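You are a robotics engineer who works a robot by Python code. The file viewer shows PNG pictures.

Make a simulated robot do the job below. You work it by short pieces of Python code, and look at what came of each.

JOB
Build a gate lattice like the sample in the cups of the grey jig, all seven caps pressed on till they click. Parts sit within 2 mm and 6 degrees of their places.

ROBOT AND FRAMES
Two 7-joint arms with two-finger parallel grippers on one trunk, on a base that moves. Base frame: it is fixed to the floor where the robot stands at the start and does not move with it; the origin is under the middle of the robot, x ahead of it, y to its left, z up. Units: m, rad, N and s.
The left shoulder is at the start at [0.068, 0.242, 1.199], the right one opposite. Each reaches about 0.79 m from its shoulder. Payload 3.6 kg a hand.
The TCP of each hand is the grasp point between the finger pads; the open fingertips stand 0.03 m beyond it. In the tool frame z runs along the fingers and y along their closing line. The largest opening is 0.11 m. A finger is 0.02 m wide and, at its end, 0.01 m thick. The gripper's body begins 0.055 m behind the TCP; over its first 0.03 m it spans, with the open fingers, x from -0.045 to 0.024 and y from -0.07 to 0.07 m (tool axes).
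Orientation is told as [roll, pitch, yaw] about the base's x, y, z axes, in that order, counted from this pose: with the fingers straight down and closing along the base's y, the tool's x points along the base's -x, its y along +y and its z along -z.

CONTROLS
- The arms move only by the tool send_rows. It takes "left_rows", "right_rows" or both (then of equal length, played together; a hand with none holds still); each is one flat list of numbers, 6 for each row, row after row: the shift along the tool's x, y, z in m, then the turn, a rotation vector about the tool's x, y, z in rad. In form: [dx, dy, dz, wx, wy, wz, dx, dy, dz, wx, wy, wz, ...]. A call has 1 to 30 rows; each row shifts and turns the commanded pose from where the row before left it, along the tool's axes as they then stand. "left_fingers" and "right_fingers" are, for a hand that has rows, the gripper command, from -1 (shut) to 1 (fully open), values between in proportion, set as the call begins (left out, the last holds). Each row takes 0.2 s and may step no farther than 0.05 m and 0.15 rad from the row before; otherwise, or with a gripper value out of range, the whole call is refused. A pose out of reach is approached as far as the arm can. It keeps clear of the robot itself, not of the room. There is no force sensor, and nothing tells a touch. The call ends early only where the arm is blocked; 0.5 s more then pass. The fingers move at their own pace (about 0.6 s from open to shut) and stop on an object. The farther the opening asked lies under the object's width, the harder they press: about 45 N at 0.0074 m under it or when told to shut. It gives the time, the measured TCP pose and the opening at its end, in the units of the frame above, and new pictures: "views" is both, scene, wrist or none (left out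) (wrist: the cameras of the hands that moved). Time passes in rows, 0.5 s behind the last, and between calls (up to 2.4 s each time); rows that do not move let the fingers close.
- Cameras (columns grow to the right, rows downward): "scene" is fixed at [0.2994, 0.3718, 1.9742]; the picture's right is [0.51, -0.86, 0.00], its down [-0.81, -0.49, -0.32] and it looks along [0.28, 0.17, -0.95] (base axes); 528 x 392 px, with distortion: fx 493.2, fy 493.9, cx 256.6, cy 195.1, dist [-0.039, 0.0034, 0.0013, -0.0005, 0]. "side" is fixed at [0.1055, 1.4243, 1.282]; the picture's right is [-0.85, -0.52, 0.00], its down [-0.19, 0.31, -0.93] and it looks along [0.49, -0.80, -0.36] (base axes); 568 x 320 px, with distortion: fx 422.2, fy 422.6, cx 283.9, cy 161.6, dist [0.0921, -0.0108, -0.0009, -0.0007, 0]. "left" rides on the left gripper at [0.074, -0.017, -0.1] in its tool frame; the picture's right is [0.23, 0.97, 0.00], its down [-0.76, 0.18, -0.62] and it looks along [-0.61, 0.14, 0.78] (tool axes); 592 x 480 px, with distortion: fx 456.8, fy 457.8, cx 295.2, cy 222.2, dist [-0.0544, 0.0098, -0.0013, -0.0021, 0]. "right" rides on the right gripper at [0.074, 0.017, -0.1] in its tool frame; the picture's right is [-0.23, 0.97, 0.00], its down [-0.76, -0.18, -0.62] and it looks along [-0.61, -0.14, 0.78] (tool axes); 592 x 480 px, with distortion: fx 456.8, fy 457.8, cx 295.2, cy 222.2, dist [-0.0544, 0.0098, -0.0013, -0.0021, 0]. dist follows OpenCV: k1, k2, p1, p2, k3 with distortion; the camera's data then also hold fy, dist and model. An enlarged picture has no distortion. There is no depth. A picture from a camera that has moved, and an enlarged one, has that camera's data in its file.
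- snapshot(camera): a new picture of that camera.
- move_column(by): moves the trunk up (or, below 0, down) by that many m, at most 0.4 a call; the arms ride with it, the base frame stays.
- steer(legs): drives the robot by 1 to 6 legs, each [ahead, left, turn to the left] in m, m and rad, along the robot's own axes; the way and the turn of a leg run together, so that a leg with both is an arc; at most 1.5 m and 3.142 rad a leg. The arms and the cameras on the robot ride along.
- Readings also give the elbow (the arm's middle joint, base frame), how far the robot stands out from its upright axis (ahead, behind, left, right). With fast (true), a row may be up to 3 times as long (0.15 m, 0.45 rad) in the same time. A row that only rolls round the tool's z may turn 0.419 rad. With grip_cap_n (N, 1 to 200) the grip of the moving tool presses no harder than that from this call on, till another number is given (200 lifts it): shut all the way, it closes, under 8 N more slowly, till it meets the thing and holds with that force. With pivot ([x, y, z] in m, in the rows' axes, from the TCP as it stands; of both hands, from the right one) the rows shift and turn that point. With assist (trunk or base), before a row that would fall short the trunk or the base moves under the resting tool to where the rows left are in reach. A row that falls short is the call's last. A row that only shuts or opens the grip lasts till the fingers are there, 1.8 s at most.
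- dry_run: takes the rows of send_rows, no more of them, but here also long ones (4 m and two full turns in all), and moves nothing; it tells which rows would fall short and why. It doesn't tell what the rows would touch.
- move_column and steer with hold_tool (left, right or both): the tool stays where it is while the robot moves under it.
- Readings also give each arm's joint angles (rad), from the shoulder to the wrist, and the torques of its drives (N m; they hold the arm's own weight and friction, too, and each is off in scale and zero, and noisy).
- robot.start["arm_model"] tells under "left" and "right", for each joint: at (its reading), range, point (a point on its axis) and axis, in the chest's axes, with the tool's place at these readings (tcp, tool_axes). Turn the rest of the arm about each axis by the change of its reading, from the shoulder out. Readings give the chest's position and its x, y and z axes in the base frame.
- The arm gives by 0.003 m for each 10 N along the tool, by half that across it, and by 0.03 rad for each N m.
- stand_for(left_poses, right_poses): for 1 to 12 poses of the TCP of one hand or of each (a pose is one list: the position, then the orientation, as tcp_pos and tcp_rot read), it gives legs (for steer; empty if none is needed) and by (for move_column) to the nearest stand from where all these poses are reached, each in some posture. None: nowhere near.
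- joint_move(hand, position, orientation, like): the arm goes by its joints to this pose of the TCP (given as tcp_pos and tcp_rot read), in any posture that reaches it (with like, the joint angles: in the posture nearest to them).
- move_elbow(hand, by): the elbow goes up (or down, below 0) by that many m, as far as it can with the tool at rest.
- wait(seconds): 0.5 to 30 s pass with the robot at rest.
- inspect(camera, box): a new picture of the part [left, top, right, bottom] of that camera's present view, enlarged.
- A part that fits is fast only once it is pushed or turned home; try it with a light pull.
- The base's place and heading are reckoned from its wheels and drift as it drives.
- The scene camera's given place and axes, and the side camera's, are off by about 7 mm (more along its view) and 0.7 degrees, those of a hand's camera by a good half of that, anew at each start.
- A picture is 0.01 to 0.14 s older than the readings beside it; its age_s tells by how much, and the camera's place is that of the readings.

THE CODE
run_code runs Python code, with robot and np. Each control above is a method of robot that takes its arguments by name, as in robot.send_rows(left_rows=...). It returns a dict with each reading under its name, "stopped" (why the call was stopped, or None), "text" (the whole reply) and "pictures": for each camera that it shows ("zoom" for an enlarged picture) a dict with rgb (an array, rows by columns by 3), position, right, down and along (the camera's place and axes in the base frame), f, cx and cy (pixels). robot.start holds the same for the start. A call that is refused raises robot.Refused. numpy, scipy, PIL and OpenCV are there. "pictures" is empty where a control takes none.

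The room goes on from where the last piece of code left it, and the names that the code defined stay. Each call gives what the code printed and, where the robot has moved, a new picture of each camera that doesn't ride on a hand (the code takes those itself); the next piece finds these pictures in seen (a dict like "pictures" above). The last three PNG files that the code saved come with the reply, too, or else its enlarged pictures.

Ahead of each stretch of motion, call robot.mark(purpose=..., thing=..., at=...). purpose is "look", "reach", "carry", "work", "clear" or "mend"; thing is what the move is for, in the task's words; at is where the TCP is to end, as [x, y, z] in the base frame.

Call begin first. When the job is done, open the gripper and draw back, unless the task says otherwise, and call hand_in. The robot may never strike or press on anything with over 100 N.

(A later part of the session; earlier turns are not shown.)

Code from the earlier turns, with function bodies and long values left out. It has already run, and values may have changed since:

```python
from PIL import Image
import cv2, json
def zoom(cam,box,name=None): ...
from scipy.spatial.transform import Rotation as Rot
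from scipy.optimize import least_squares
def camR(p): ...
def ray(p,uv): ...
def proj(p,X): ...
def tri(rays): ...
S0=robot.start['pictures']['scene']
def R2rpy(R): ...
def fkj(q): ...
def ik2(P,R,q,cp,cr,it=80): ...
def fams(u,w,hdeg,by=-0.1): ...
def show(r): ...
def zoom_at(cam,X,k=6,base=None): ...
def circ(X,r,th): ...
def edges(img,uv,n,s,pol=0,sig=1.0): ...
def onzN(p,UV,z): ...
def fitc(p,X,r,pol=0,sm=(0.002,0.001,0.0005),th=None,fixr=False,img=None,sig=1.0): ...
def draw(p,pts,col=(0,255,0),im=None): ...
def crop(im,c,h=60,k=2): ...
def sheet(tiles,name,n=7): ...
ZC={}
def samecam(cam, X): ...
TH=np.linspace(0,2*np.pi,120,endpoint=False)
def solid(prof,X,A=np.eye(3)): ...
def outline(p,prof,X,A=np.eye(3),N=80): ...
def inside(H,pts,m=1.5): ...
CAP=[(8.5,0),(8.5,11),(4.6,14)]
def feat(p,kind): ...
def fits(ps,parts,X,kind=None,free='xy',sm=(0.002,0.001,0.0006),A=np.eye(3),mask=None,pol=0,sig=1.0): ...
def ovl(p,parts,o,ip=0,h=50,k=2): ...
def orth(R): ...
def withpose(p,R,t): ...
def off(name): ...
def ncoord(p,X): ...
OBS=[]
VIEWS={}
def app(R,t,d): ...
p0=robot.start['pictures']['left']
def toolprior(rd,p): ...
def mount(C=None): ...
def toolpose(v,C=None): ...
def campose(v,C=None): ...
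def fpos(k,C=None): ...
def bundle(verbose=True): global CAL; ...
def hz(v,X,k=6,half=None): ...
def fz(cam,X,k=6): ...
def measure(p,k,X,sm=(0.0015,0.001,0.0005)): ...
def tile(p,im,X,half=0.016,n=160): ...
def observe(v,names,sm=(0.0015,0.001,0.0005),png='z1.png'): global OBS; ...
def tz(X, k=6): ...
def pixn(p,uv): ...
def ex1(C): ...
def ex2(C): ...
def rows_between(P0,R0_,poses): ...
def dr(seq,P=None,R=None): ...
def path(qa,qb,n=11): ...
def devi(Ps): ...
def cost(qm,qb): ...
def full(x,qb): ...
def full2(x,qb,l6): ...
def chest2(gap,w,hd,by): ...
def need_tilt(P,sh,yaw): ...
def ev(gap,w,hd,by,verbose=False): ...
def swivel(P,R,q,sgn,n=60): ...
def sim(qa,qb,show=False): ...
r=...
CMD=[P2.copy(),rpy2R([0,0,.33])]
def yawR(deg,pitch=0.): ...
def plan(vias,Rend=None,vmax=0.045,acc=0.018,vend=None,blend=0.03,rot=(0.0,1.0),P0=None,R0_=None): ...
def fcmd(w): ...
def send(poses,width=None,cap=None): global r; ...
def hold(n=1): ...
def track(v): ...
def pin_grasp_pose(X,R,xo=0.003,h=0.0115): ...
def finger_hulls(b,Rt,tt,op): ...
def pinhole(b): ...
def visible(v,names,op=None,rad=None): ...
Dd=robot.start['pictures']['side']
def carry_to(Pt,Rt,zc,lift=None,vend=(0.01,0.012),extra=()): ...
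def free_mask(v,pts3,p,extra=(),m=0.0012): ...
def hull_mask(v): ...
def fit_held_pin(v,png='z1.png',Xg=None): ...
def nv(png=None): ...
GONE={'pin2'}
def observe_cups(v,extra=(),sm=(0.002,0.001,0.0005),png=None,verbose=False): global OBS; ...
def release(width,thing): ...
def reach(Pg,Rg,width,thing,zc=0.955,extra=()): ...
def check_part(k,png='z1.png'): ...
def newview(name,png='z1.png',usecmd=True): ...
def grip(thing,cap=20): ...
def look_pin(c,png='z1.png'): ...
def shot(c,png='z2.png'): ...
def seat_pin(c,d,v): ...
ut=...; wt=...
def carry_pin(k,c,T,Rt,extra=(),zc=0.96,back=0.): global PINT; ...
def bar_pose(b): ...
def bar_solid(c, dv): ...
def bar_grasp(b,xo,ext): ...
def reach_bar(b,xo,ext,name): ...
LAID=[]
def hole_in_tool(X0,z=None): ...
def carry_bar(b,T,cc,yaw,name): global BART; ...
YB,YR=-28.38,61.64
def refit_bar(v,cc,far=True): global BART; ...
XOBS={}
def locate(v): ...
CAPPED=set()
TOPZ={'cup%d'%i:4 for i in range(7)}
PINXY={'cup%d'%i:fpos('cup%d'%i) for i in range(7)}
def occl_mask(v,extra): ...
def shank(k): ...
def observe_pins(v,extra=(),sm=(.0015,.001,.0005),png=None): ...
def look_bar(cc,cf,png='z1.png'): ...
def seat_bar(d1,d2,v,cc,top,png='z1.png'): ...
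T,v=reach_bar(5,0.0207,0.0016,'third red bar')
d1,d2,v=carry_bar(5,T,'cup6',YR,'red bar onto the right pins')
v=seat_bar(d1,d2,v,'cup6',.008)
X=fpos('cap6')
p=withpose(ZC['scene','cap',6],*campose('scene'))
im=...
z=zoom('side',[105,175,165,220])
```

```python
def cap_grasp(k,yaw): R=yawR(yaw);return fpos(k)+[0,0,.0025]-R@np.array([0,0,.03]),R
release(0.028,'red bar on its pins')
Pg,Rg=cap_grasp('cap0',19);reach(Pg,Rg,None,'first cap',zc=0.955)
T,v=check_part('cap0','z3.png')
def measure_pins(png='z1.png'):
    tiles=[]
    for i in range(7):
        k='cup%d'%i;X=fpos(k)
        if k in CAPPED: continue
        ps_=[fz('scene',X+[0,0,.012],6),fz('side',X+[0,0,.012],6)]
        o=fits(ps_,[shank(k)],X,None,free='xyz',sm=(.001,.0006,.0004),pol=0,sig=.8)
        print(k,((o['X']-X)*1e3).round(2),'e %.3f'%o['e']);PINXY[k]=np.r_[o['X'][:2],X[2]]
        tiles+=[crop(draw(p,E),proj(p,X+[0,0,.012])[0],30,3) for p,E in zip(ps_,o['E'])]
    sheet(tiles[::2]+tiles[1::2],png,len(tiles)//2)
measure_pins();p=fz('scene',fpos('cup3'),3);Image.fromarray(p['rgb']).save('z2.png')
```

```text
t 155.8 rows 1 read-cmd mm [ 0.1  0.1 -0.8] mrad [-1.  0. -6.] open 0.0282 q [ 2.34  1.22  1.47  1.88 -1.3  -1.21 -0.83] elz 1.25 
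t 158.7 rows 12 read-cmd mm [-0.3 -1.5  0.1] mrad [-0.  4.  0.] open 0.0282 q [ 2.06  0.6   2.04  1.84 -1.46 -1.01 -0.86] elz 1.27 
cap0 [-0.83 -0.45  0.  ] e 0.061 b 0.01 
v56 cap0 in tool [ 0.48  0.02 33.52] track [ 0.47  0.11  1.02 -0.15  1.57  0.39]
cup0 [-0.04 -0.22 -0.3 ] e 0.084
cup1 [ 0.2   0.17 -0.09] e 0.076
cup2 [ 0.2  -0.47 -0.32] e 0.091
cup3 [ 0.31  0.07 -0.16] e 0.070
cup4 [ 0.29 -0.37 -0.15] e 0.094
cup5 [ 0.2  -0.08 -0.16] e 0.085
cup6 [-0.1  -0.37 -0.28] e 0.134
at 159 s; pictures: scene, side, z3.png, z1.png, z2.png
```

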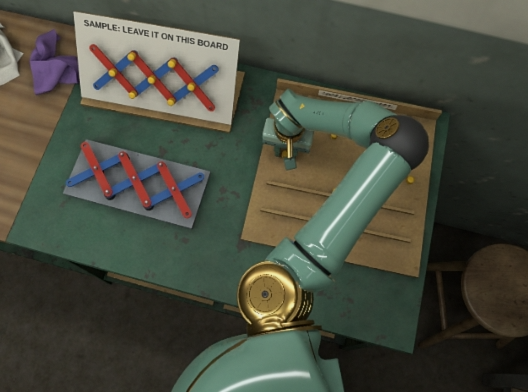

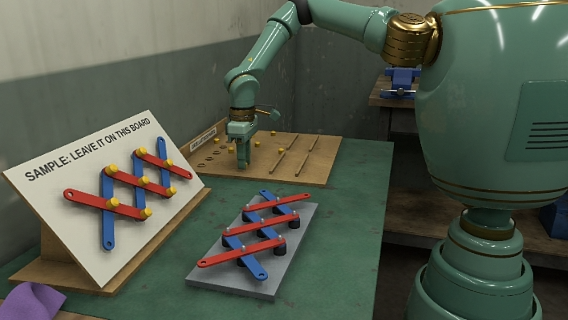

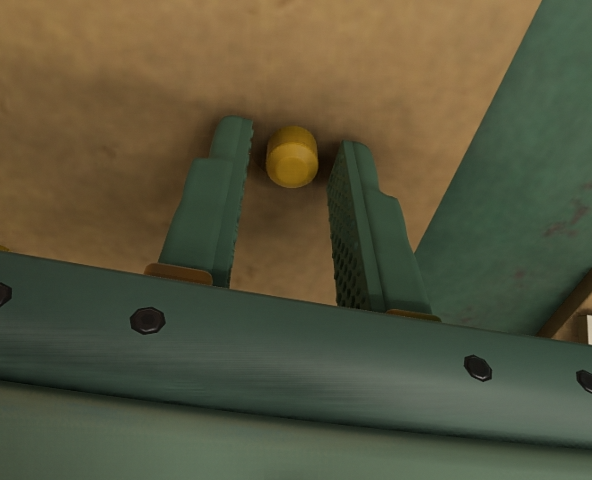

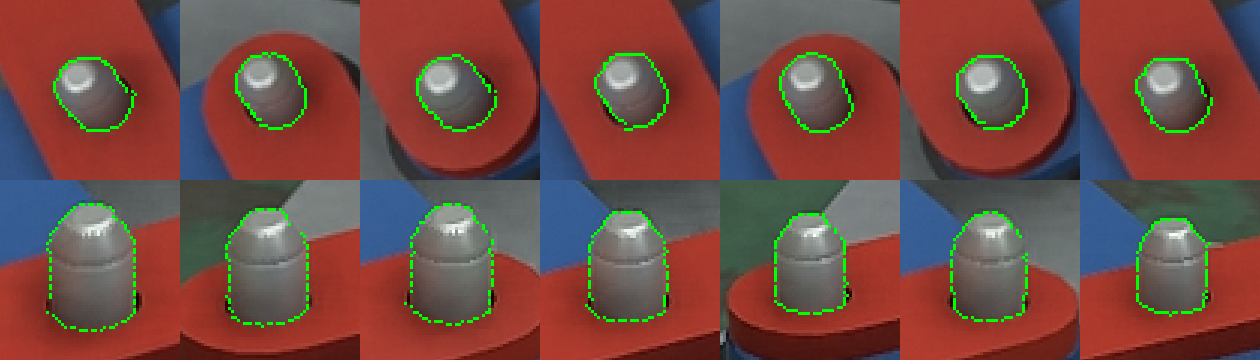

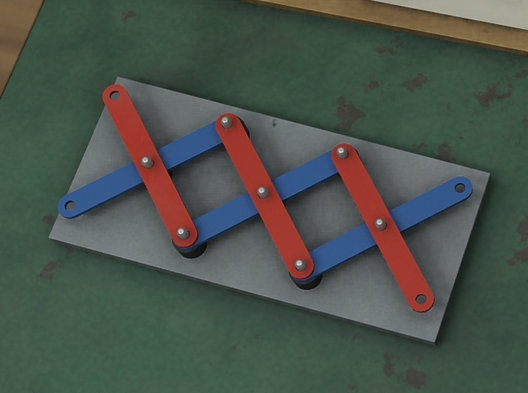

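```python
def look_cap(c,png='z1.png',free='xyz'):
    global CAPT
    v=nv('z3.png')
    for j,sm in enumerate(((0.0015,0.001,0.0005),(0.0006,0.0004))):
        Rt,tt=toolpose(v);ex=[solid(CAP,tt+Rt@CAPT)]+[solid(CAP,PINXY[k]+[0,0,.008]) for k in CAPPED]
        observe_cups(v,ex+LAID,sm=sm)
        import io,contextlib
        with contextlib.redirect_stdout(io.StringIO()) as f_: observe_pins(v,ex,sm=sm)
        for k in CAPPED:
            X=CAPXYZ[k];R,t=campose(v);n=ncoord(withpose(p0,R,t),X+[0,0,.007])
            if abs(n[0])>.6 or not -.45<n[1]<.1: continue
            p=hz(v,X+[0,0,.007],half=0.018);pts,nn,H=outline(p,CAP,X);mk=occl_mask(v,ex[:1])
            if mk(0,p,pts,nn,0).mean()<.5: continue
            o=fits(p,[CAP],X,'capr',free='xy',sm=sm,mask=mk,pol=-1,sig=2)
            if o['e']<.15: XOBS[v].append((X+[0,0,.007],ncoord(p,o['X']+[0,0,.007]),.0002))
        locate(v)
    Rt,tt=toolpose(v);X=tt+Rt@CAPT
    ph=hz(v,X+[0,0,.005],half=0.02);psd=fz('side',X,6)
    o=fits([ph,psd],[CAP],X,'capr',free=free,sm=(0.0015,0.001,0.0006,0.0004),mask=hull_mask(v),pol=-1,sig=1.2)
    d=o['X']-PINXY[c];Tn=Rt.T@(o['X']-tt)
    print(v,'nfeat',len(XOBS[v])+len([1 for q in OBS if q[0]==v]),'cap-pin xy, height over red bar',((d-[0,0,.008])*1e3).round(2),'e %.3f'%o['e'],[len(E) for E in o['E']],'in tool',(Tn*1e3).round(2),'track',(np.r_[track(v)]*1e3).round(2))
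    if png:
        a=draw(ph,o['E'][0]);b=crop(draw(psd,o['E'][1]),proj(psd,o['X'])[0],60,4);Image.fromarray(np.hstack([a[:480],b])).save(png)
    return d,v,Tn
_feat=feat
def feat(p,kind):
    if kind=='capr':
        a=np.sqrt(p['rgb'].astype(float)/255)*255
        return (np.minimum(a[...,0],a[...,1]*1.15)-a[...,2])[...,None]
    return _feat(p,kind)
CAPXYZ={}
def carry_cap(k,c,T,Rt,zc=0.958,extra=()):
    global CAPT
    CAPT=np.array([T[0],0,T[2]]);GONE.add(k)
    Pt=PINXY[c]+[0,0,0.0205]-Rt@CAPT
    robot.mark(purpose='carry',thing='cap onto its pin',at=(Pt-[0,0,.0125]).tolist())
    send(carry_to(Pt,Rt,zc,extra=extra,vend=(0.005,0.005)))
    d,v,Tn=look_cap(c);CAPT=Tn;return d,v
grip('first cap',cap=200);assert 0.013<r['left_opening']<0.018
d,v=carry_cap('cap0','cup3',T,yawR(19))
```

```text
t 159.2 rows 1 read-cmd mm [-0.1 -1.8 -0. ] mrad [-0.  4.  0.] open 0.0154 q [ 2.06  0.6   2.04  1.84 -1.46 -1.01 -0.86] elz 1.27 
t 162.1 rows 13 read-cmd mm [-0.3 -0.1 -0.2] mrad [-2.  2.  0.] open 0.0154 q [ 2.34  1.45  1.24  1.6  -1.2  -1.5  -1.43] elz 1.21 
v57 nfeat 4 cap-pin xy, height over red bar [ 0.38  0.49 13.61] e 0.080 [31, 6] in tool [ 0.01  0.07 34.34] track [-0.02  0.26  1.93  0.05  0.55 -0.24]
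at 162 s; pictures: scene, side, z3.png, z1.png
```

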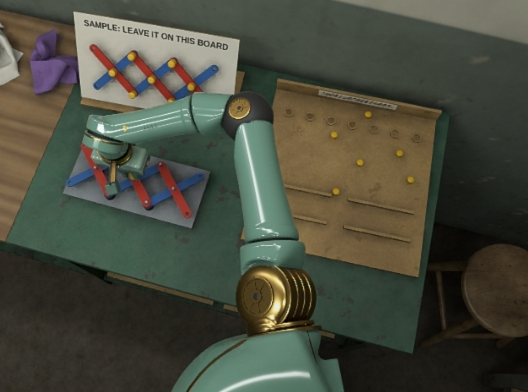

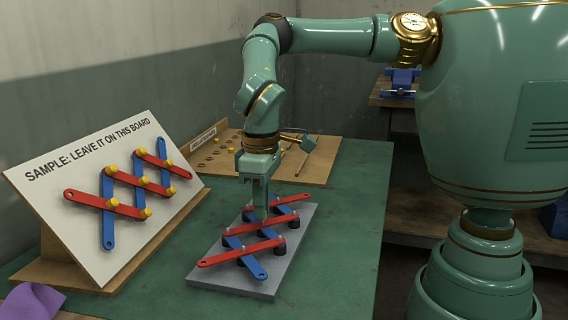

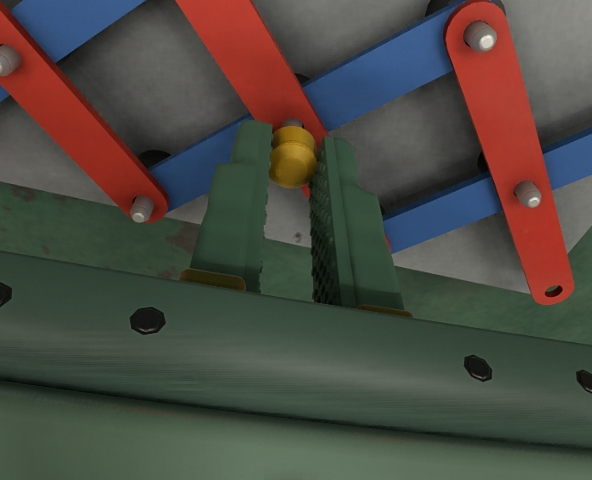

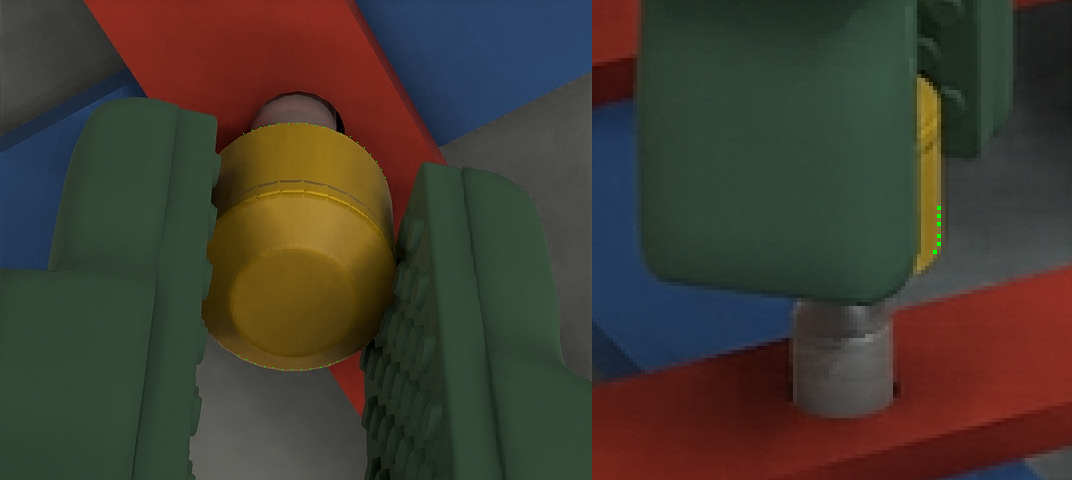

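```python
def cap_state(c,png='z1.png'):
    global CAPT
    keep=CAPT.copy();v=nv(None);VIEWS[v]=toolprior(r,robot.snapshot(camera='left')['pictures']['left'])
    import io,contextlib
    for sm in((0.0015,0.001,0.0005),(0.0006,0.0004)):
        Rt,tt=toolpose(v);ex=[solid(CAP,tt+Rt@CAPT)]+[solid(CAP,PINXY[k]+[0,0,.008]) for k in CAPPED]
        observe_cups(v,ex+LAID,sm=sm)
        with contextlib.redirect_stdout(io.StringIO()): observe_pins(v,ex,sm=sm)
        for k in CAPPED:
            X=CAPXYZ[k];R,t=campose(v);n=ncoord(withpose(p0,R,t),X+[0,0,.007])
            if abs(n[0])>.6 or not -.45<n[1]<.1: continue
            p=hz(v,X+[0,0,.007],half=0.018);pts,nn,H=outline(p,CAP,X);mk=occl_mask(v,ex[:1])
            if mk(0,p,pts,nn,0).mean()<.5: continue
            o=fits(p,[CAP],X,'capr',free='xy',sm=sm,mask=mk,pol=-1,sig=2)
            if o['e']<.15: XOBS[v].append((X+[0,0,.007],ncoord(p,o['X']+[0,0,.007]),.0002))
        locate(v)
    Rt,tt=toolpose(v);X=tt+Rt@CAPT;ph=hz(v,X+[0,0,.005],half=0.02);psd=fz('side',X,6)
    o=fits(ph,[CAP],X,'capr',free='z',sm=(0.002,0.001,0.0006,0.0004),mask=hull_mask(v),pol=-1,sig=1.2)
    h=X-PINXY[c]-[0,0,.008]
    print(v,'cap by tool',(h*1e3).round(2),'slip up mm %.2f'%((o['X']-X)[2]*1e3),'track',(np.r_[track(v)]*1e3).round(2),'torques',r['left_joint torques'])
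    Image.fromarray(np.hstack([ph['rgb'][:480],crop(psd['rgb'],proj(psd,X)[0],60,4)])).save(png);return h,v
print(r['left_joint torques'])
def press_rows(d,v,over):
    tr=track(v)[0];a=CMD[0]+np.r_[-(d[:2]-0.2*tr[:2]),0];h=d[2]-.008
    zs=list(-(h-np.array([.0105,.008,.0055,.003,.0])))+list(-h-np.arange(.003,over+1e-6,.003))
    return [(a+[0,0,z],CMD[1].copy()) for z in zs]
ps=press_rows(d,v,.003);robot.mark(purpose='work',thing='press the cap on till it clicks',at=ps[-1][0].tolist())
send(ps);h,v=cap_state('cup3')
```

```text
[-4.08, -10.65, -5.15, -0.88, -0.1, 0.1, -0.02]
t 163.6 rows 6 read-cmd mm [-0.2  0.1  4.9] mrad [ 1.  3. -3.] open 0.0154 q [ 2.35  1.46  1.27  1.59 -1.22 -1.45 -1.45] elz 1.21 
v58 cap by tool [ 0.02 -0.02  1.04] slip up mm -0.31 track [ 0.06  0.12  5.98  2.    2.22 -2.39] torques [-2.39, -8.17, -3.23, -0.43, -0.01, -0.09, -0.01]
at 164 s; pictures: scene, side, z1.png
```

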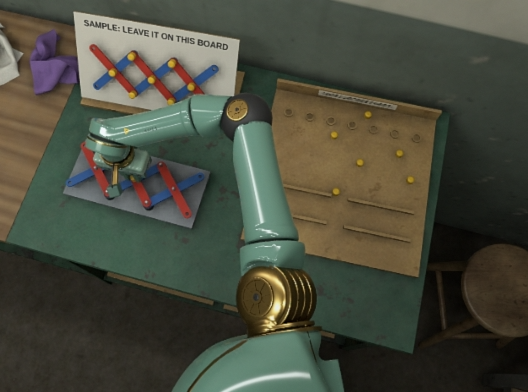

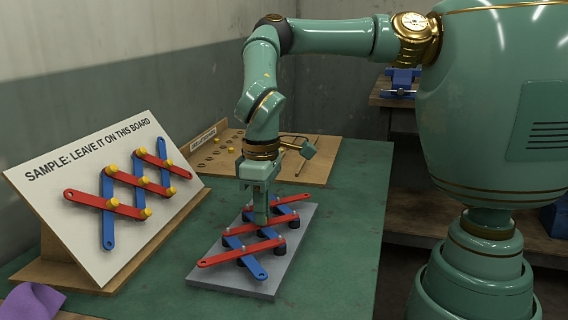

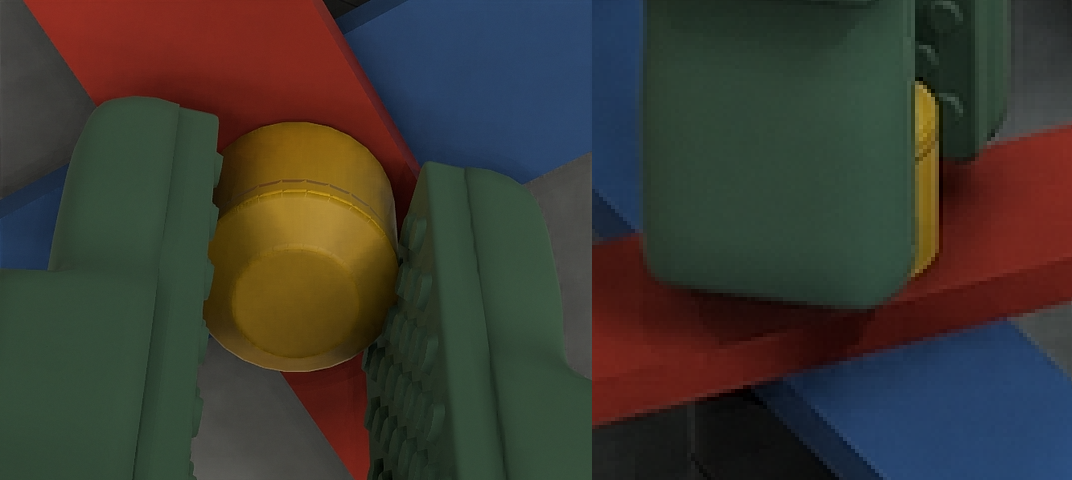

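```python
robot.mark(purpose='work',thing='press the cap on till it clicks',at=(CMD[0]-[0,0,.004]).tolist())
send([(CMD[0]-[0,0,z],CMD[1].copy()) for z in(.002,.004)]);h,v=cap_state('cup3')
```

```text
t 164.2 rows 2 read-cmd mm [-0.3  0.1  8.8] mrad [ 4.  1. -3.] open 0.0154 q [ 2.35  1.46  1.27  1.59 -1.22 -1.45 -1.45] elz 1.21 
v59 cap by tool [-0.02  0.01  0.93] slip up mm -0.25 track [-0.01  0.07  9.86  4.24  1.5  -3.08] torques [-0.21, -5.06, -1.02, -0.78, -0.12, 0.2, -0.06]
at 164 s; pictures: scene, side, z1.png
```

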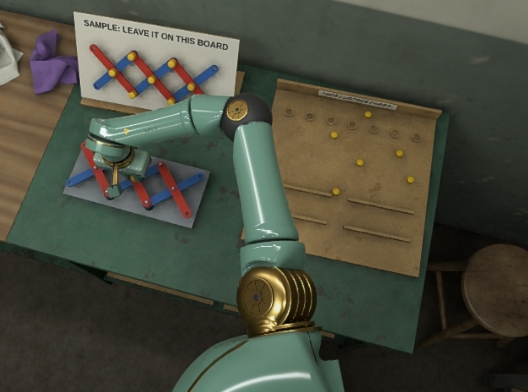

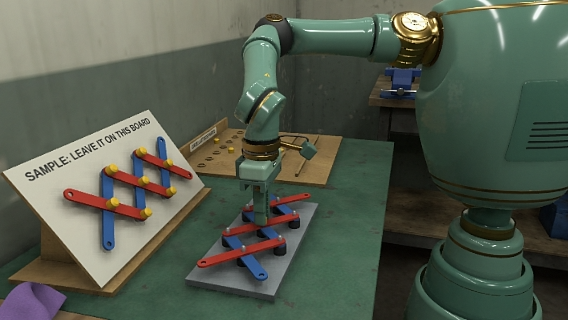

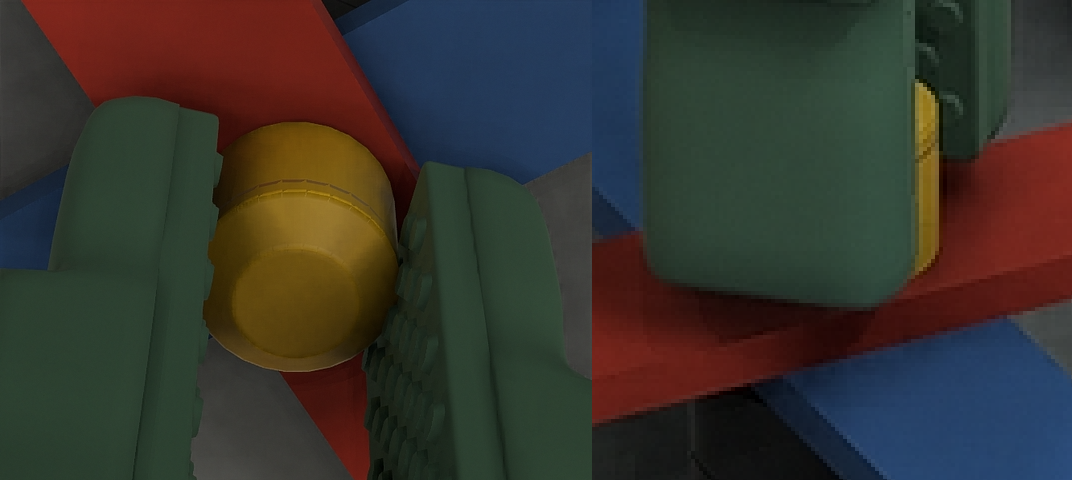

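```python
def force(t0,t1):
    q=np.array(r['left_joint angles']);p,R,J,ps=fkj(q);c=orth(np.array(r['chest axes']).T);A=(c@J[:3]).T
    dt=np.array(t1)-np.array(t0);return 'F xyz',np.linalg.lstsq(A,dt,rcond=None)[0].round(1),'Fz only %.1f'%(A[:,2]@dt/(A[:,2]@A[:,2])),A[:,2].round(2)
print(force([-4.08,-10.65,-5.15,-0.88,-0.1,0.1,-0.02],r['left_joint torques']))
print(force([-2.39,-8.17,-3.23,-0.43,-0.01,-0.09,-0.01],r['left_joint torques']))
# sample: free holes give the planes of the bars
S0c=withpose(S0,*campose('scene'));D0c=withpose(Dd,*campose('side'))
hs={'r1':((94.5,48),(69,194.5)),'r3':((211.5,108.5),(188,177)),'b1':((98,86.5),(109,245)),'b3':((215,69),(160,139.5))}
SP={}
for k,(a,b) in hs.items():
    X,e=tri([ray(S0c,a),ray(D0c,b)]);SP[k]=X;print(k,X,e[0])
tl=[]
for k,X in SP.items():
    for cam in('scene','side'):
        p=fz(cam,X,6);tl.append(crop(p['rgb'],proj(p,X)[0],50,2))
sheet(tl[::2]+tl[1::2],'z1.png',4)
```

```text
('F xyz', array([ -2.6,   4. , -19. ]), 'Fz only -16.6', array([-0.27, -0.22, -0.3 , -0.03,  0.  ,  0.  ,  0.  ]))
('F xyz', array([ -1.2,   3.4, -11.3]), 'Fz only -9.1', array([-0.27, -0.22, -0.3 , -0.03,  0.  ,  0.  ,  0.  ]))
r1 [0.6935 1.0838 0.9916] 0.00031383688550369945
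r3 [0.7421 0.7859 0.9066] 0.0012252999282100115
b1 [0.6414 1.064  0.9069] 0.0001998758401617172
b3 [0.799  0.8056 0.9911] 0.0016073545249220302
at 164 s; pictures: z1.png
```

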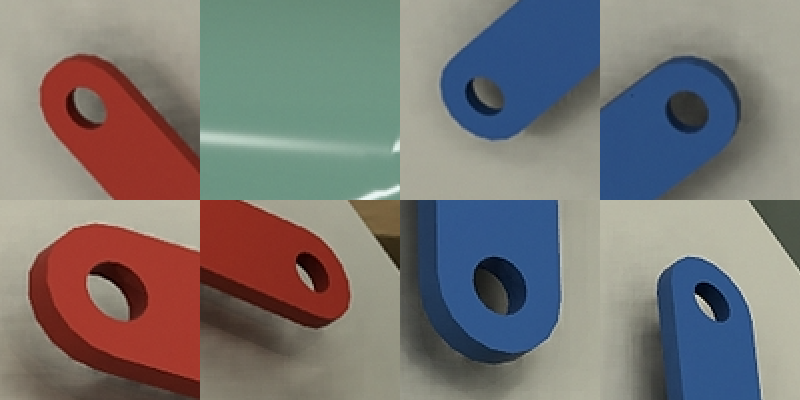

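```python
a_=.07/np.sqrt(2);SL={'r1':np.array([-3*a_,a_,.004]),'r3':np.array([3*a_,-a_,.004]),'b1':np.array([-3*a_,-a_,0]),'b3':np.array([3*a_,a_,0])}
A_=np.array([SL[k] for k in SL]);B_=np.array([SP[k] for k in SL]);Rs=Rot.align_vectors(B_-B_.mean(0),A_-A_.mean(0))[0].as_matrix();ts=B_.mean(0)-Rs@A_.mean(0)
def toS(p): return withpose(p,Rs.T@camR(p),Rs.T@(p['position']-ts))
PZ={(k,cam):fz(cam,SP[k],6) for k in SL for cam in('scene','side') if (k,cam)!=('r3','scene')}
for it in range(3):
    rays=[]
    for (k,cam),p in PZ.items():
        Xn,rr,e,E=fitc(toS(p),SL[k],.0043,pol=0,sm=(.0015,.001,.0005) if it==0 else (.0005,),fixr=True,sig=.8);dv=Rs@Xn+ts-p['position'];rays.append((k,p['position'],dv/np.linalg.norm(dv)))
    f=lambda x:np.concatenate([np.cross(Rot.from_rotvec(x[3:]).as_matrix()@Rs@SL[k]+ts+x[:3]-o,dv)*1e3 for k,o,dv in rays])
    so=least_squares(f,np.zeros(6),x_scale=1e-3,loss='soft_l1',f_scale=.1);Rs=Rot.from_rotvec(so.x[3:]).as_matrix()@Rs;ts=ts+so.x[:3];print(abs(so.fun).max())
tl=[]
for x,y in((-2,0),(-1,1),(-1,-1),(0,0),(1,1),(1,-1),(2,0)):
    X=np.array([x*a_,y*a_,.0045]);p=toS(fz('side',Rs@X+ts,6))
    o=fits(p,[CAP],X,'capr',free='z',pol=-1,sm=(.0015,.001,.0005),sig=.8);print((x,y),'gap %.2f e %.3f b %.2f'%((o['X'][2]-.004)*1e3,o['e'],o['bias']));tl.append(crop(draw(p,o['E'][0]),proj(p,X+[0,0,.007])[0],45,2))
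sheet(tl,'z1.png')
```

```text
1.8297731930336791
0.0691329328881829
0.052258650049596955
(-2, 0) gap 1.44 e 0.168 b 0.11
(-1, 1) gap -1.75 e 0.131 b 0.03
(-1, -1) gap 0.61 e 0.190 b 0.09
(0, 0) gap 3.57 e 0.047 b 0.01
(1, 1) gap -1.64 e 0.185 b 0.08
(1, -1) gap 0.53 e 0.243 b 0.10
(2, 0) gap 1.72 e 0.168 b 0.07
at 164 s; pictures: z1.png
```

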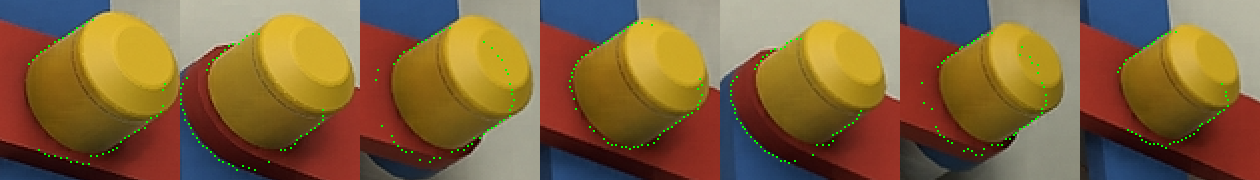

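```python
tl=[];tl2=[]
for x,y in((-2,0),(-1,1),(-1,-1),(0,0),(1,1)):
    X=np.array([x*a_,y*a_,.0075]);ps_=[toS(fz(cam,Rs@(X+[0,0,.005])+ts,6)) for cam in('side','scene')]
    o=fits(ps_,[CAP],X,'capr',free='xyz',pol=-1,sm=(.002,.0015,.001,.0005),sig=.8);print((x,y),((o['X']-X)[:2]*1e3).round(2),'gap %.2f e %.3f b %.2f'%((o['X'][2]-.004)*1e3,o['e'],o['bias']))
    for p,E,t_ in zip(ps_,o['E'],(tl,tl2)):
        im=draw(p,E);im=draw(p,proj(p,circ(np.r_[X[:2],.004],.01,TH[::3])),(0,255,255),im);t_.append(crop(im,proj(p,X+[0,0,.004])[0],50,2.5.__int__()))
sheet(tl+tl2,'z1.png',5)
```

```text
(-2, 0) [-0.05  0.07] gap 4.89 e 0.101 b 0.08
(-1, 1) [-0.03  0.19] gap 4.01 e 0.144 b 0.10
(-1, -1) [0.09 0.2 ] gap 4.63 e 0.142 b 0.11
(0, 0) [-0.09  0.09] gap 4.89 e 0.132 b 0.12
(1, 1) [-0.18  0.06] gap 4.05 e 0.149 b 0.11
at 164 s; pictures: z1.png
```

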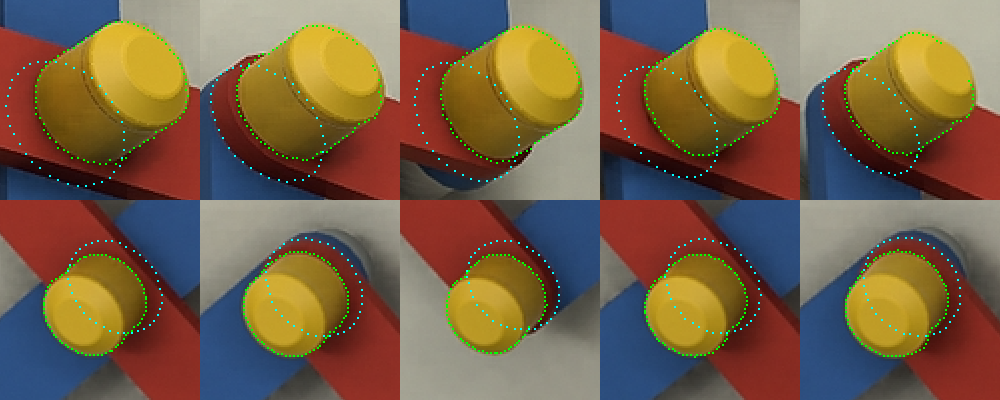

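```python
robot.mark(purpose='work',thing='press the cap on till it clicks',at=(CMD[0]-[0,0,.006]).tolist())
send([(CMD[0]-[0,0,z],CMD[1].copy()) for z in(.003,.006)]);h,v=cap_state('cup3')
print(force([-4.08,-10.65,-5.15,-0.88,-0.1,0.1,-0.02],r['left_joint torques']))
```

```text
t 165.2 rows 2 read-cmd mm [-0.8  1.4 12.4] mrad [10.  4. -6.] open 0.0155 q [ 2.36  1.46  1.28  1.59 -1.22 -1.43 -1.46] elz 1.21 
v60 cap by tool [-0.19  0.32 -0.81] slip up mm 1.41 track [-0.16  0.18 14.12 10.08  1.99 -4.7 ] torques [1.91, -3.48, 1.26, 0.27, -0.24, -0.01, 0.0]
('F xyz', array([ -3.1,   1.5, -25.1]), 'Fz only -24.3', array([-0.27, -0.22, -0.3 , -0.03,  0.  ,  0.  ,  0.  ]))
at 165 s; pictures: scene, side, z1.png
```

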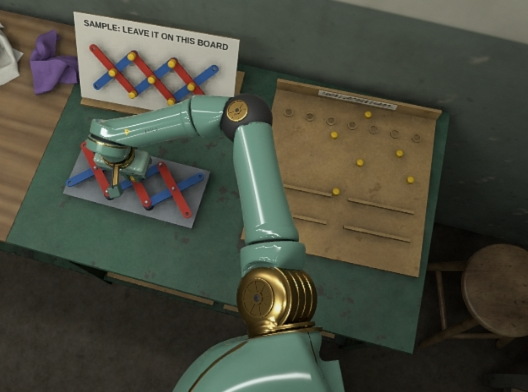

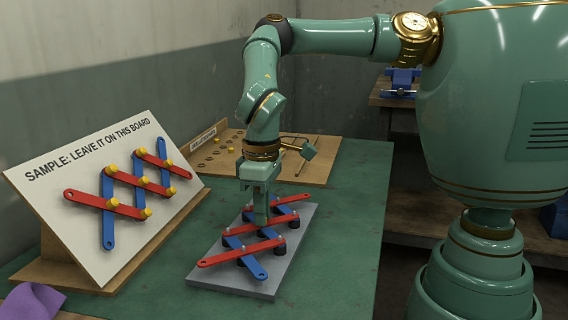

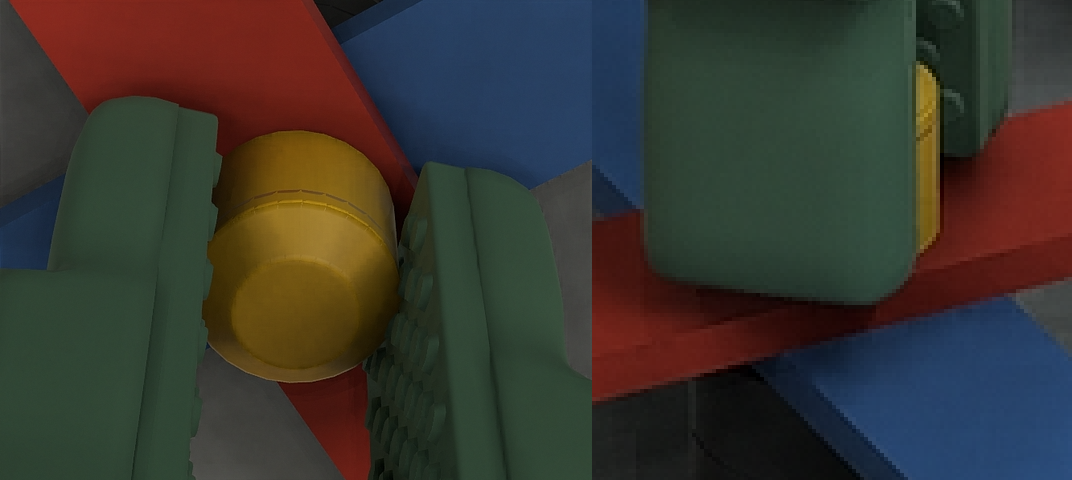

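```python
CAPT=CAPT-[0,0,.0014]
ref=fz('side',fpos('cup3'),4)
robot.mark(purpose='work',thing='light pull on the cap, to check that it holds',at=(CMD[0]+[0,0,.0150]).tolist())
send([(CMD[0]+[0,0,z],CMD[1].copy()) for z in(.006,.011,.0135,.0150)]);h,v=cap_state('cup3')
now=fz('side',fpos('cup3'),4);Image.fromarray(np.vstack([ref['rgb'],now['rgb']])).save('z2.png')
```

```text
t 166.3 rows 4 read-cmd mm [-0.6  0.4 -0.6] mrad [1. 3. 0.] open 0.0153 q [ 2.35  1.46  1.27  1.59 -1.21 -1.46 -1.45] elz 1.21 
v61 cap by tool [-0.16  0.43  1.51] slip up mm 0.44 track [-0.1   0.62  0.04  0.37  3.16 -1.16] torques [-5.02, -11.67, -5.99, -1.39, 0.06, 0.01, 0.0]
at 166 s; pictures: scene, side, z1.png, z2.png
```

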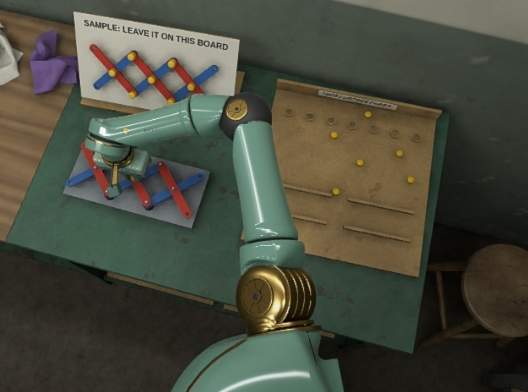

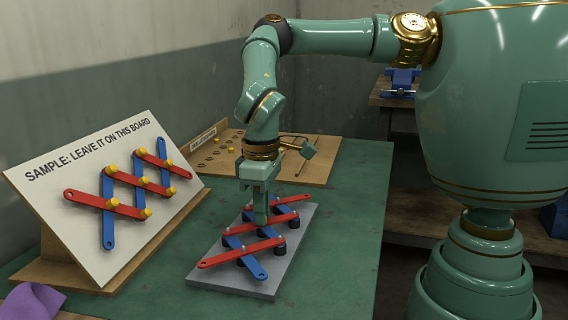

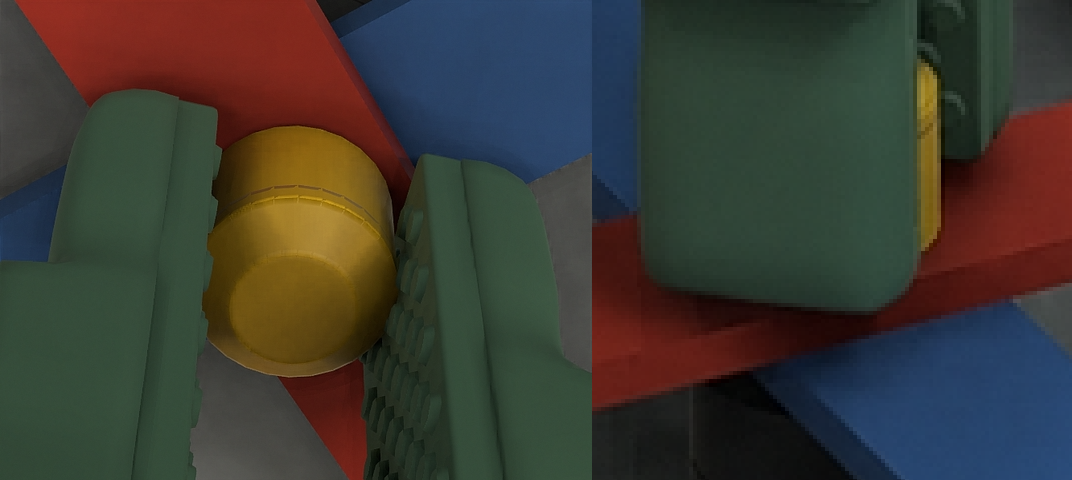

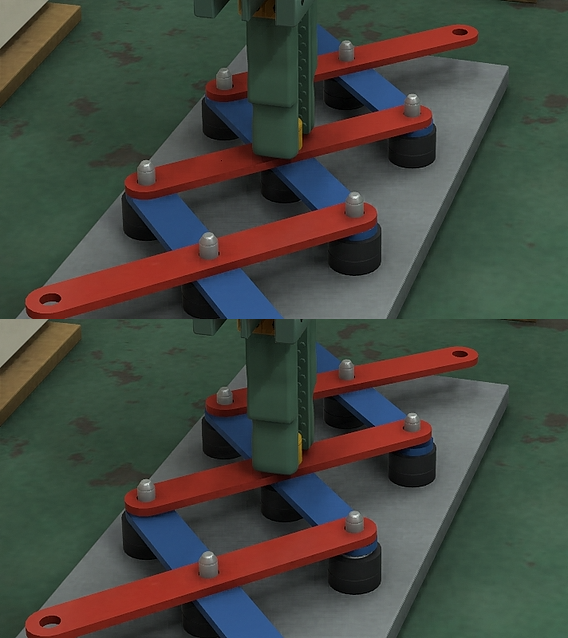

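```python
def finish_cap(c,h):
    robot.mark(purpose='clear',thing='clicked cap',at=(CMD[0]+[0,0,.03]).tolist())
    send([(CMD[0]-[0,0,max(0.0005,h[2]-.0003)+.0008],CMD[1].copy())]);send(hold(1),width=0.027);CAPPED.add(c)
def measure_caps(png='z2.png',only=None):
    tl=[];tl2=[]
    for k in sorted(only or CAPPED):
        X=PINXY[k]+[0,0,.0086];ps_=[fz(cam,X+[0,0,.007],6) for cam in('side','scene')]
        o=fits(ps_,[CAP],X,'capr',free='xyz',pol=-1,sm=(.0015,.001,.0005),sig=.8);CAPXYZ[k]=o['X']
        print(k,'cap xy off cup',((o['X']-fpos(k))[:2]*1e3).round(2),'gap %.2f e %.3f b %.2f'%((o['X'][2]-fpos(k)[2]-.008)*1e3,o['e'],o['bias']))
        for p,E,t_ in zip(ps_,o['E'],(tl,tl2)): t_.append(crop(p['rgb'],proj(p,X+[0,0,.003])[0],50,2))
    sheet(tl+tl2,png,len(tl))
finish_cap('cup3',h)
Pg,Rg=cap_grasp('cap6',-17);reach(Pg,Rg,None,'second cap',zc=0.96)
T,v=check_part('cap6','z3.png');measure_caps();measure_pins()
```

```text
t 166.7 rows 1 read-cmd mm [0.4 0.8 0.7] mrad [-1.  1. -2.] open 0.0153 q [ 2.35  1.46  1.27  1.59 -1.22 -1.45 -1.45] elz 1.21 
t 167.9 rows 1 read-cmd mm [-0.8 -0.   0.1] mrad [-1.  1. -2.] open 0.0262 q [ 2.35  1.46  1.28  1.59 -1.22 -1.45 -1.45] elz 1.21 
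t 171.5 rows 16 read-cmd mm [-0.  -0.7 -0.2] mrad [-0.  2. -4.] open 0.0262 q [ 2.03  0.15  2.22  2.08 -1.29 -0.96 -1.33] elz 1.28 
cap6 [-0.28  0.69  0.  ] e 0.070 b 0.03 
v62 cap6 in tool [-0.05  0.84 33.07] track [-0.29 -0.71  0.57 -0.3   0.77 -1.26]
cup3 cap xy off cup [ 0.43 -0.05] gap 1.47 e 0.141 b 0.12
cup0 [-0.05 -0.18 -0.27] e 0.077
cup1 [ 0.2   0.19 -0.06] e 0.083
cup2 [ 0.21 -0.48 -0.31] e 0.102
cup4 [ 0.14 -0.38 -0.15] e 0.073
cup5 [ 0.19 -0.07 -0.1 ] e 0.109
cup6 [-0.08 -0.37 -0.3 ] e 0.124
at 172 s; pictures: scene, side, z3.png, z2.png, z1.png
```

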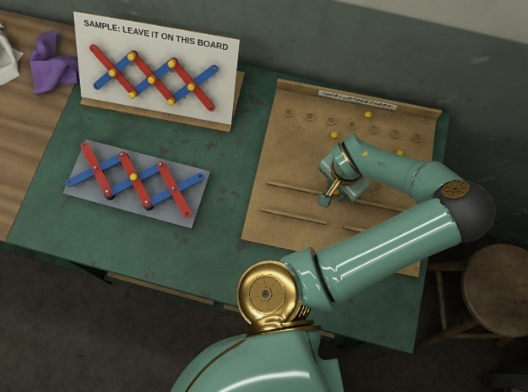

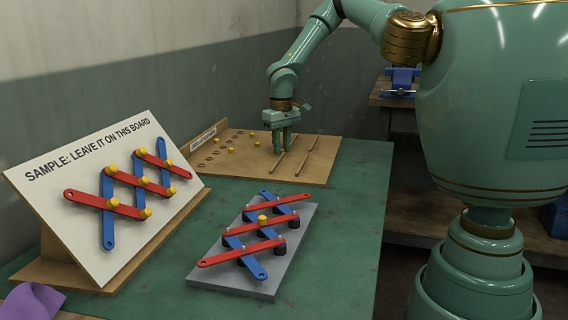

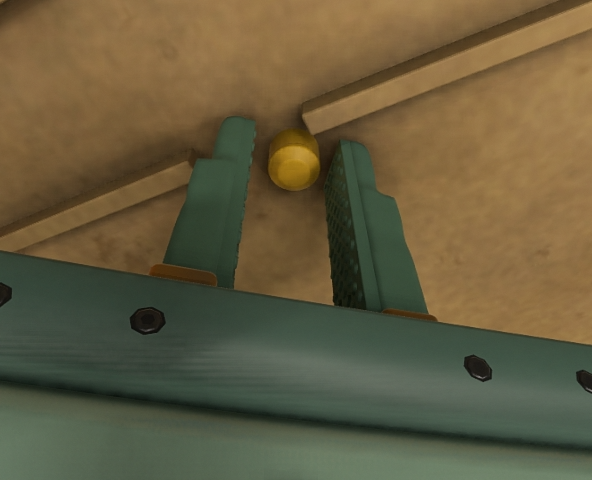

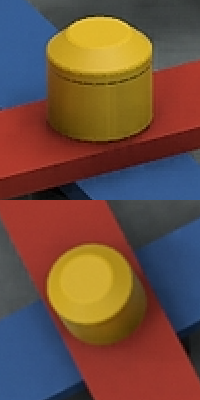

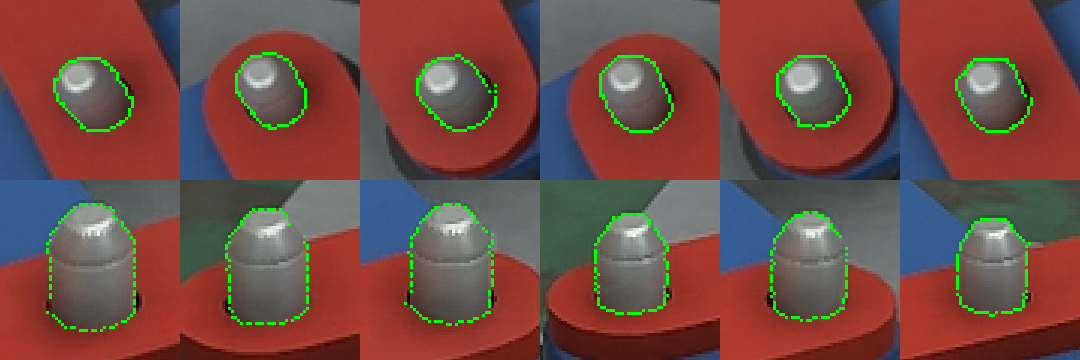

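```python
def fit_prof(ps_,X,prof0,free_z=True):
    x=np.r_[0,0,0,prof0[0][0],prof0[1][1],prof0[2][0],prof0[2][1]]
    mk=lambda x:([(x[3],0),(x[3],x[4]),(x[5],x[6])],X+x[:3]*1e-3)
    for s in(.0015,.001,.0006,.0005):
        pr,Xc=mk(x);D=[]
        for p in ps_:
            sc_=p['f']/np.dot(X-p['position'],p['along']);pts,n,H=outline(p,pr,Xc,N=160);E,g=edges(feat(p,'capr'),pts,n,max(2,s*sc_),-1,.8);ok=g>.3*np.median(g);D.append((p,E[ok],n[ok],sc_))
        def f(x):
            pr,Xc=mk(x);return np.concatenate([((E*n).sum(1)-(n@proj(p,solid(pr,Xc)).T).max(1))/sc_*1e3 for p,E,n,sc_ in D]+[[(x[5]-5)*.3]])
        x=least_squares(f,x,loss='soft_l1',f_scale=.15).x
    return x.round(2),np.median(abs(f(x))).round(3)
X=fpos('cup3')+[0,0,.008];print('mine',fit_prof([fz(c,X+[0,0,.007],6) for c in('side','scene')],X+[0,0,.0005],[(8.5,0),(8.5,12),(5,15)]),'(z rel. to 0.5 gap)')
for k in('cap1','cap3'):
    X=fpos(k);print(k,fit_prof([fz('side',X+[0,0,.007],6),withpose(ZC['scene','cap',int(k[3])],*campose('scene'))],X,[(8.5,0),(8.5,12),(5,15)]))
ts0=ts.copy();ts=ts+Rs@[0,0,.004]
for it in range(2):
    rays=[]
    for (k,cam),p in PZ.items():
        q=toS(p);a=np.sqrt(p['rgb'].astype(float)/255)*255
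        Xn,rr,e,E=fitc(q,SL[k],.0043,pol=0,sm=(.0005,.0004),fixr=True,sig=.8);dv=Rs@Xn+ts-p['position'];rays.append((k,p['position'],dv/np.linalg.norm(dv)));print(k,cam,((Xn-SL[k])*1e3).round(2),round(e,3))
    f=lambda x:np.concatenate([np.cross(Rot.from_rotvec(x[3:]).as_matrix()@Rs@SL[k]+ts+x[:3]-o,dv)*1e3 for k,o,dv in rays])
    so=least_squares(f,np.zeros(6),x_scale=1e-3,loss='soft_l1',f_scale=.1);Rs=Rot.from_rotvec(so.x[3:]).as_matrix()@Rs;ts=ts+so.x[:3];print(abs(so.fun).max())
for x,y in((-2,0),(-1,-1),(0,0),(2,0)):
    X=np.array([x*a_,y*a_,.0045]);print('sample',fit_prof([toS(fz(cam,Rs@(X+[0,0,.007])+ts,6)) for cam in('side','scene')],X,[(8.5,0),(8.5,12),(5,15)]))
Image.fromarray(np.zeros((4,4,3),np.uint8)).save('z1.png')
```

```text
mine (array([ 0.32,  0.19,  0.11,  8.48, 12.44,  4.82, 15.83]), np.float64(0.077)) (z rel. to 0.5 gap)
cap1 (array([ 0.09,  0.07, -0.54,  8.33, 11.5 ,  5.02, 14.53]), np.float64(0.048))
cap3 (array([ 0.17,  0.08, -0.59,  8.35, 11.52,  4.82, 14.71]), np.float64(0.053))
r1 scene [0.26 0.18 0.  ] 0.056
r1 side [-0.15  0.01  0.  ] 0.046
r3 side [-0.18  0.15  0.  ] 0.052
b1 scene [0.1  0.11 0.  ] 0.032
b1 side [-0.15  0.03  0.  ] 0.026
b3 scene [0.07 0.09 0.  ] 0.039
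b3 side [-0.27  0.1   0.  ] 0.038
0.05890468805147542
r1 scene [0.09 0.04 0.  ] 0.056
r1 side [ 0.05 -0.01  0.  ] 0.048
r3 side [-0.03  0.05  0.  ] 0.052
b1 scene [-0.06 -0.02  0.  ] 0.031
b1 side [-0.03 -0.02  0.  ] 0.026
b3 scene [-0.02 -0.07  0.  ] 0.039
b3 side [-0.02  0.03  0.  ] 0.037
0.05901988801387814
sample (array([ 0.  ,  0.02, -0.26,  8.54, 12.06,  5.  , 15.  ]), np.float64(0.058))
sample (array([ 0.02,  0.07, -0.49,  8.47, 11.89,  7.66, 13.16]), np.float64(0.061))
sample (array([-0.05,  0.03, -0.2 ,  8.54, 11.98,  5.19, 15.07]), np.float64(0.058))
sample (array([-0.04,  0.03, -0.15,  8.55, 11.95,  5.07, 15.09]), np.float64(0.057))
at 172 s; pictures: none, as the robot has not moved
```

```python
CAP=[(8.5,0),(8.5,12),(5,15)]
def big(p,X,half=.016,n=560):
    k=n/2/(half*p['f']/np.dot(X-p['position'],p['along']));c=proj(p,X)[0];q=dict(p)
    q['rgb']=cv2.warpAffine(p['rgb'],np.array([[k,0,n/2-c[0]*k],[0,k,n/2-c[1]*k]]),(n,n),flags=cv2.INTER_CUBIC);q['f']=p['f']*k;q['cx']=n/2+(p['cx']-c[0])*k;q['cy']=n/2+(p['cy']-c[1])*k;return q
def dots(q,P3,col,im):
    for u in proj(q,P3): cv2.circle(im,(int(round(u[0])),int(round(u[1]))),1,col,-1)
X=np.r_[CAPXYZ['cup3'][:2],fpos('cup3')[2]+.008];q=big(fz('side',X,6),X+[0,0,.004],.02);im=q['rgb'].copy()
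for u in outline(q,CAP,X+[0,0,.0003],N=60)[0]: cv2.circle(im,(int(round(u[0])),int(round(u[1]))),1,(0,255,255),-1)
dv=np.array([np.cos(np.radians(YR)),np.sin(np.radians(YR)),0]);nn=np.array([-dv[1],dv[0],0]);c0=fpos('cup3')+[0,0,.008]
for s in(-1,1): dots(q,c0+s*.01*nn+np.outer(np.linspace(-.03,.03,25),dv),(0,255,0),im)
dots(q,c0+.01*nn-[0,0,.004]+np.outer(np.linspace(-.03,.03,25),dv),(0,255,0),im)
Xs=np.array([0,0,.004]);q2=big(toS(fz('side',Rs@Xs+ts,6)),Xs+[0,0,.004],.02);im2=q2['rgb'].copy()
for u in outline(q2,CAP,Xs+[0,0,.0003],N=60)[0]: cv2.circle(im2,(int(round(u[0])),int(round(u[1]))),1,(0,255,255),-1)
for s in(-1,1): dots(q2,Xs+s*.01*np.array([.7071,.7071,0])+np.outer(np.linspace(-.03,.03,25),[.7071,-.7071,0]),(0,255,0),im2)
Image.fromarray(np.hstack([im,im2])).save('z1.png')
```

```text
at 172 s; pictures: z1.png
```

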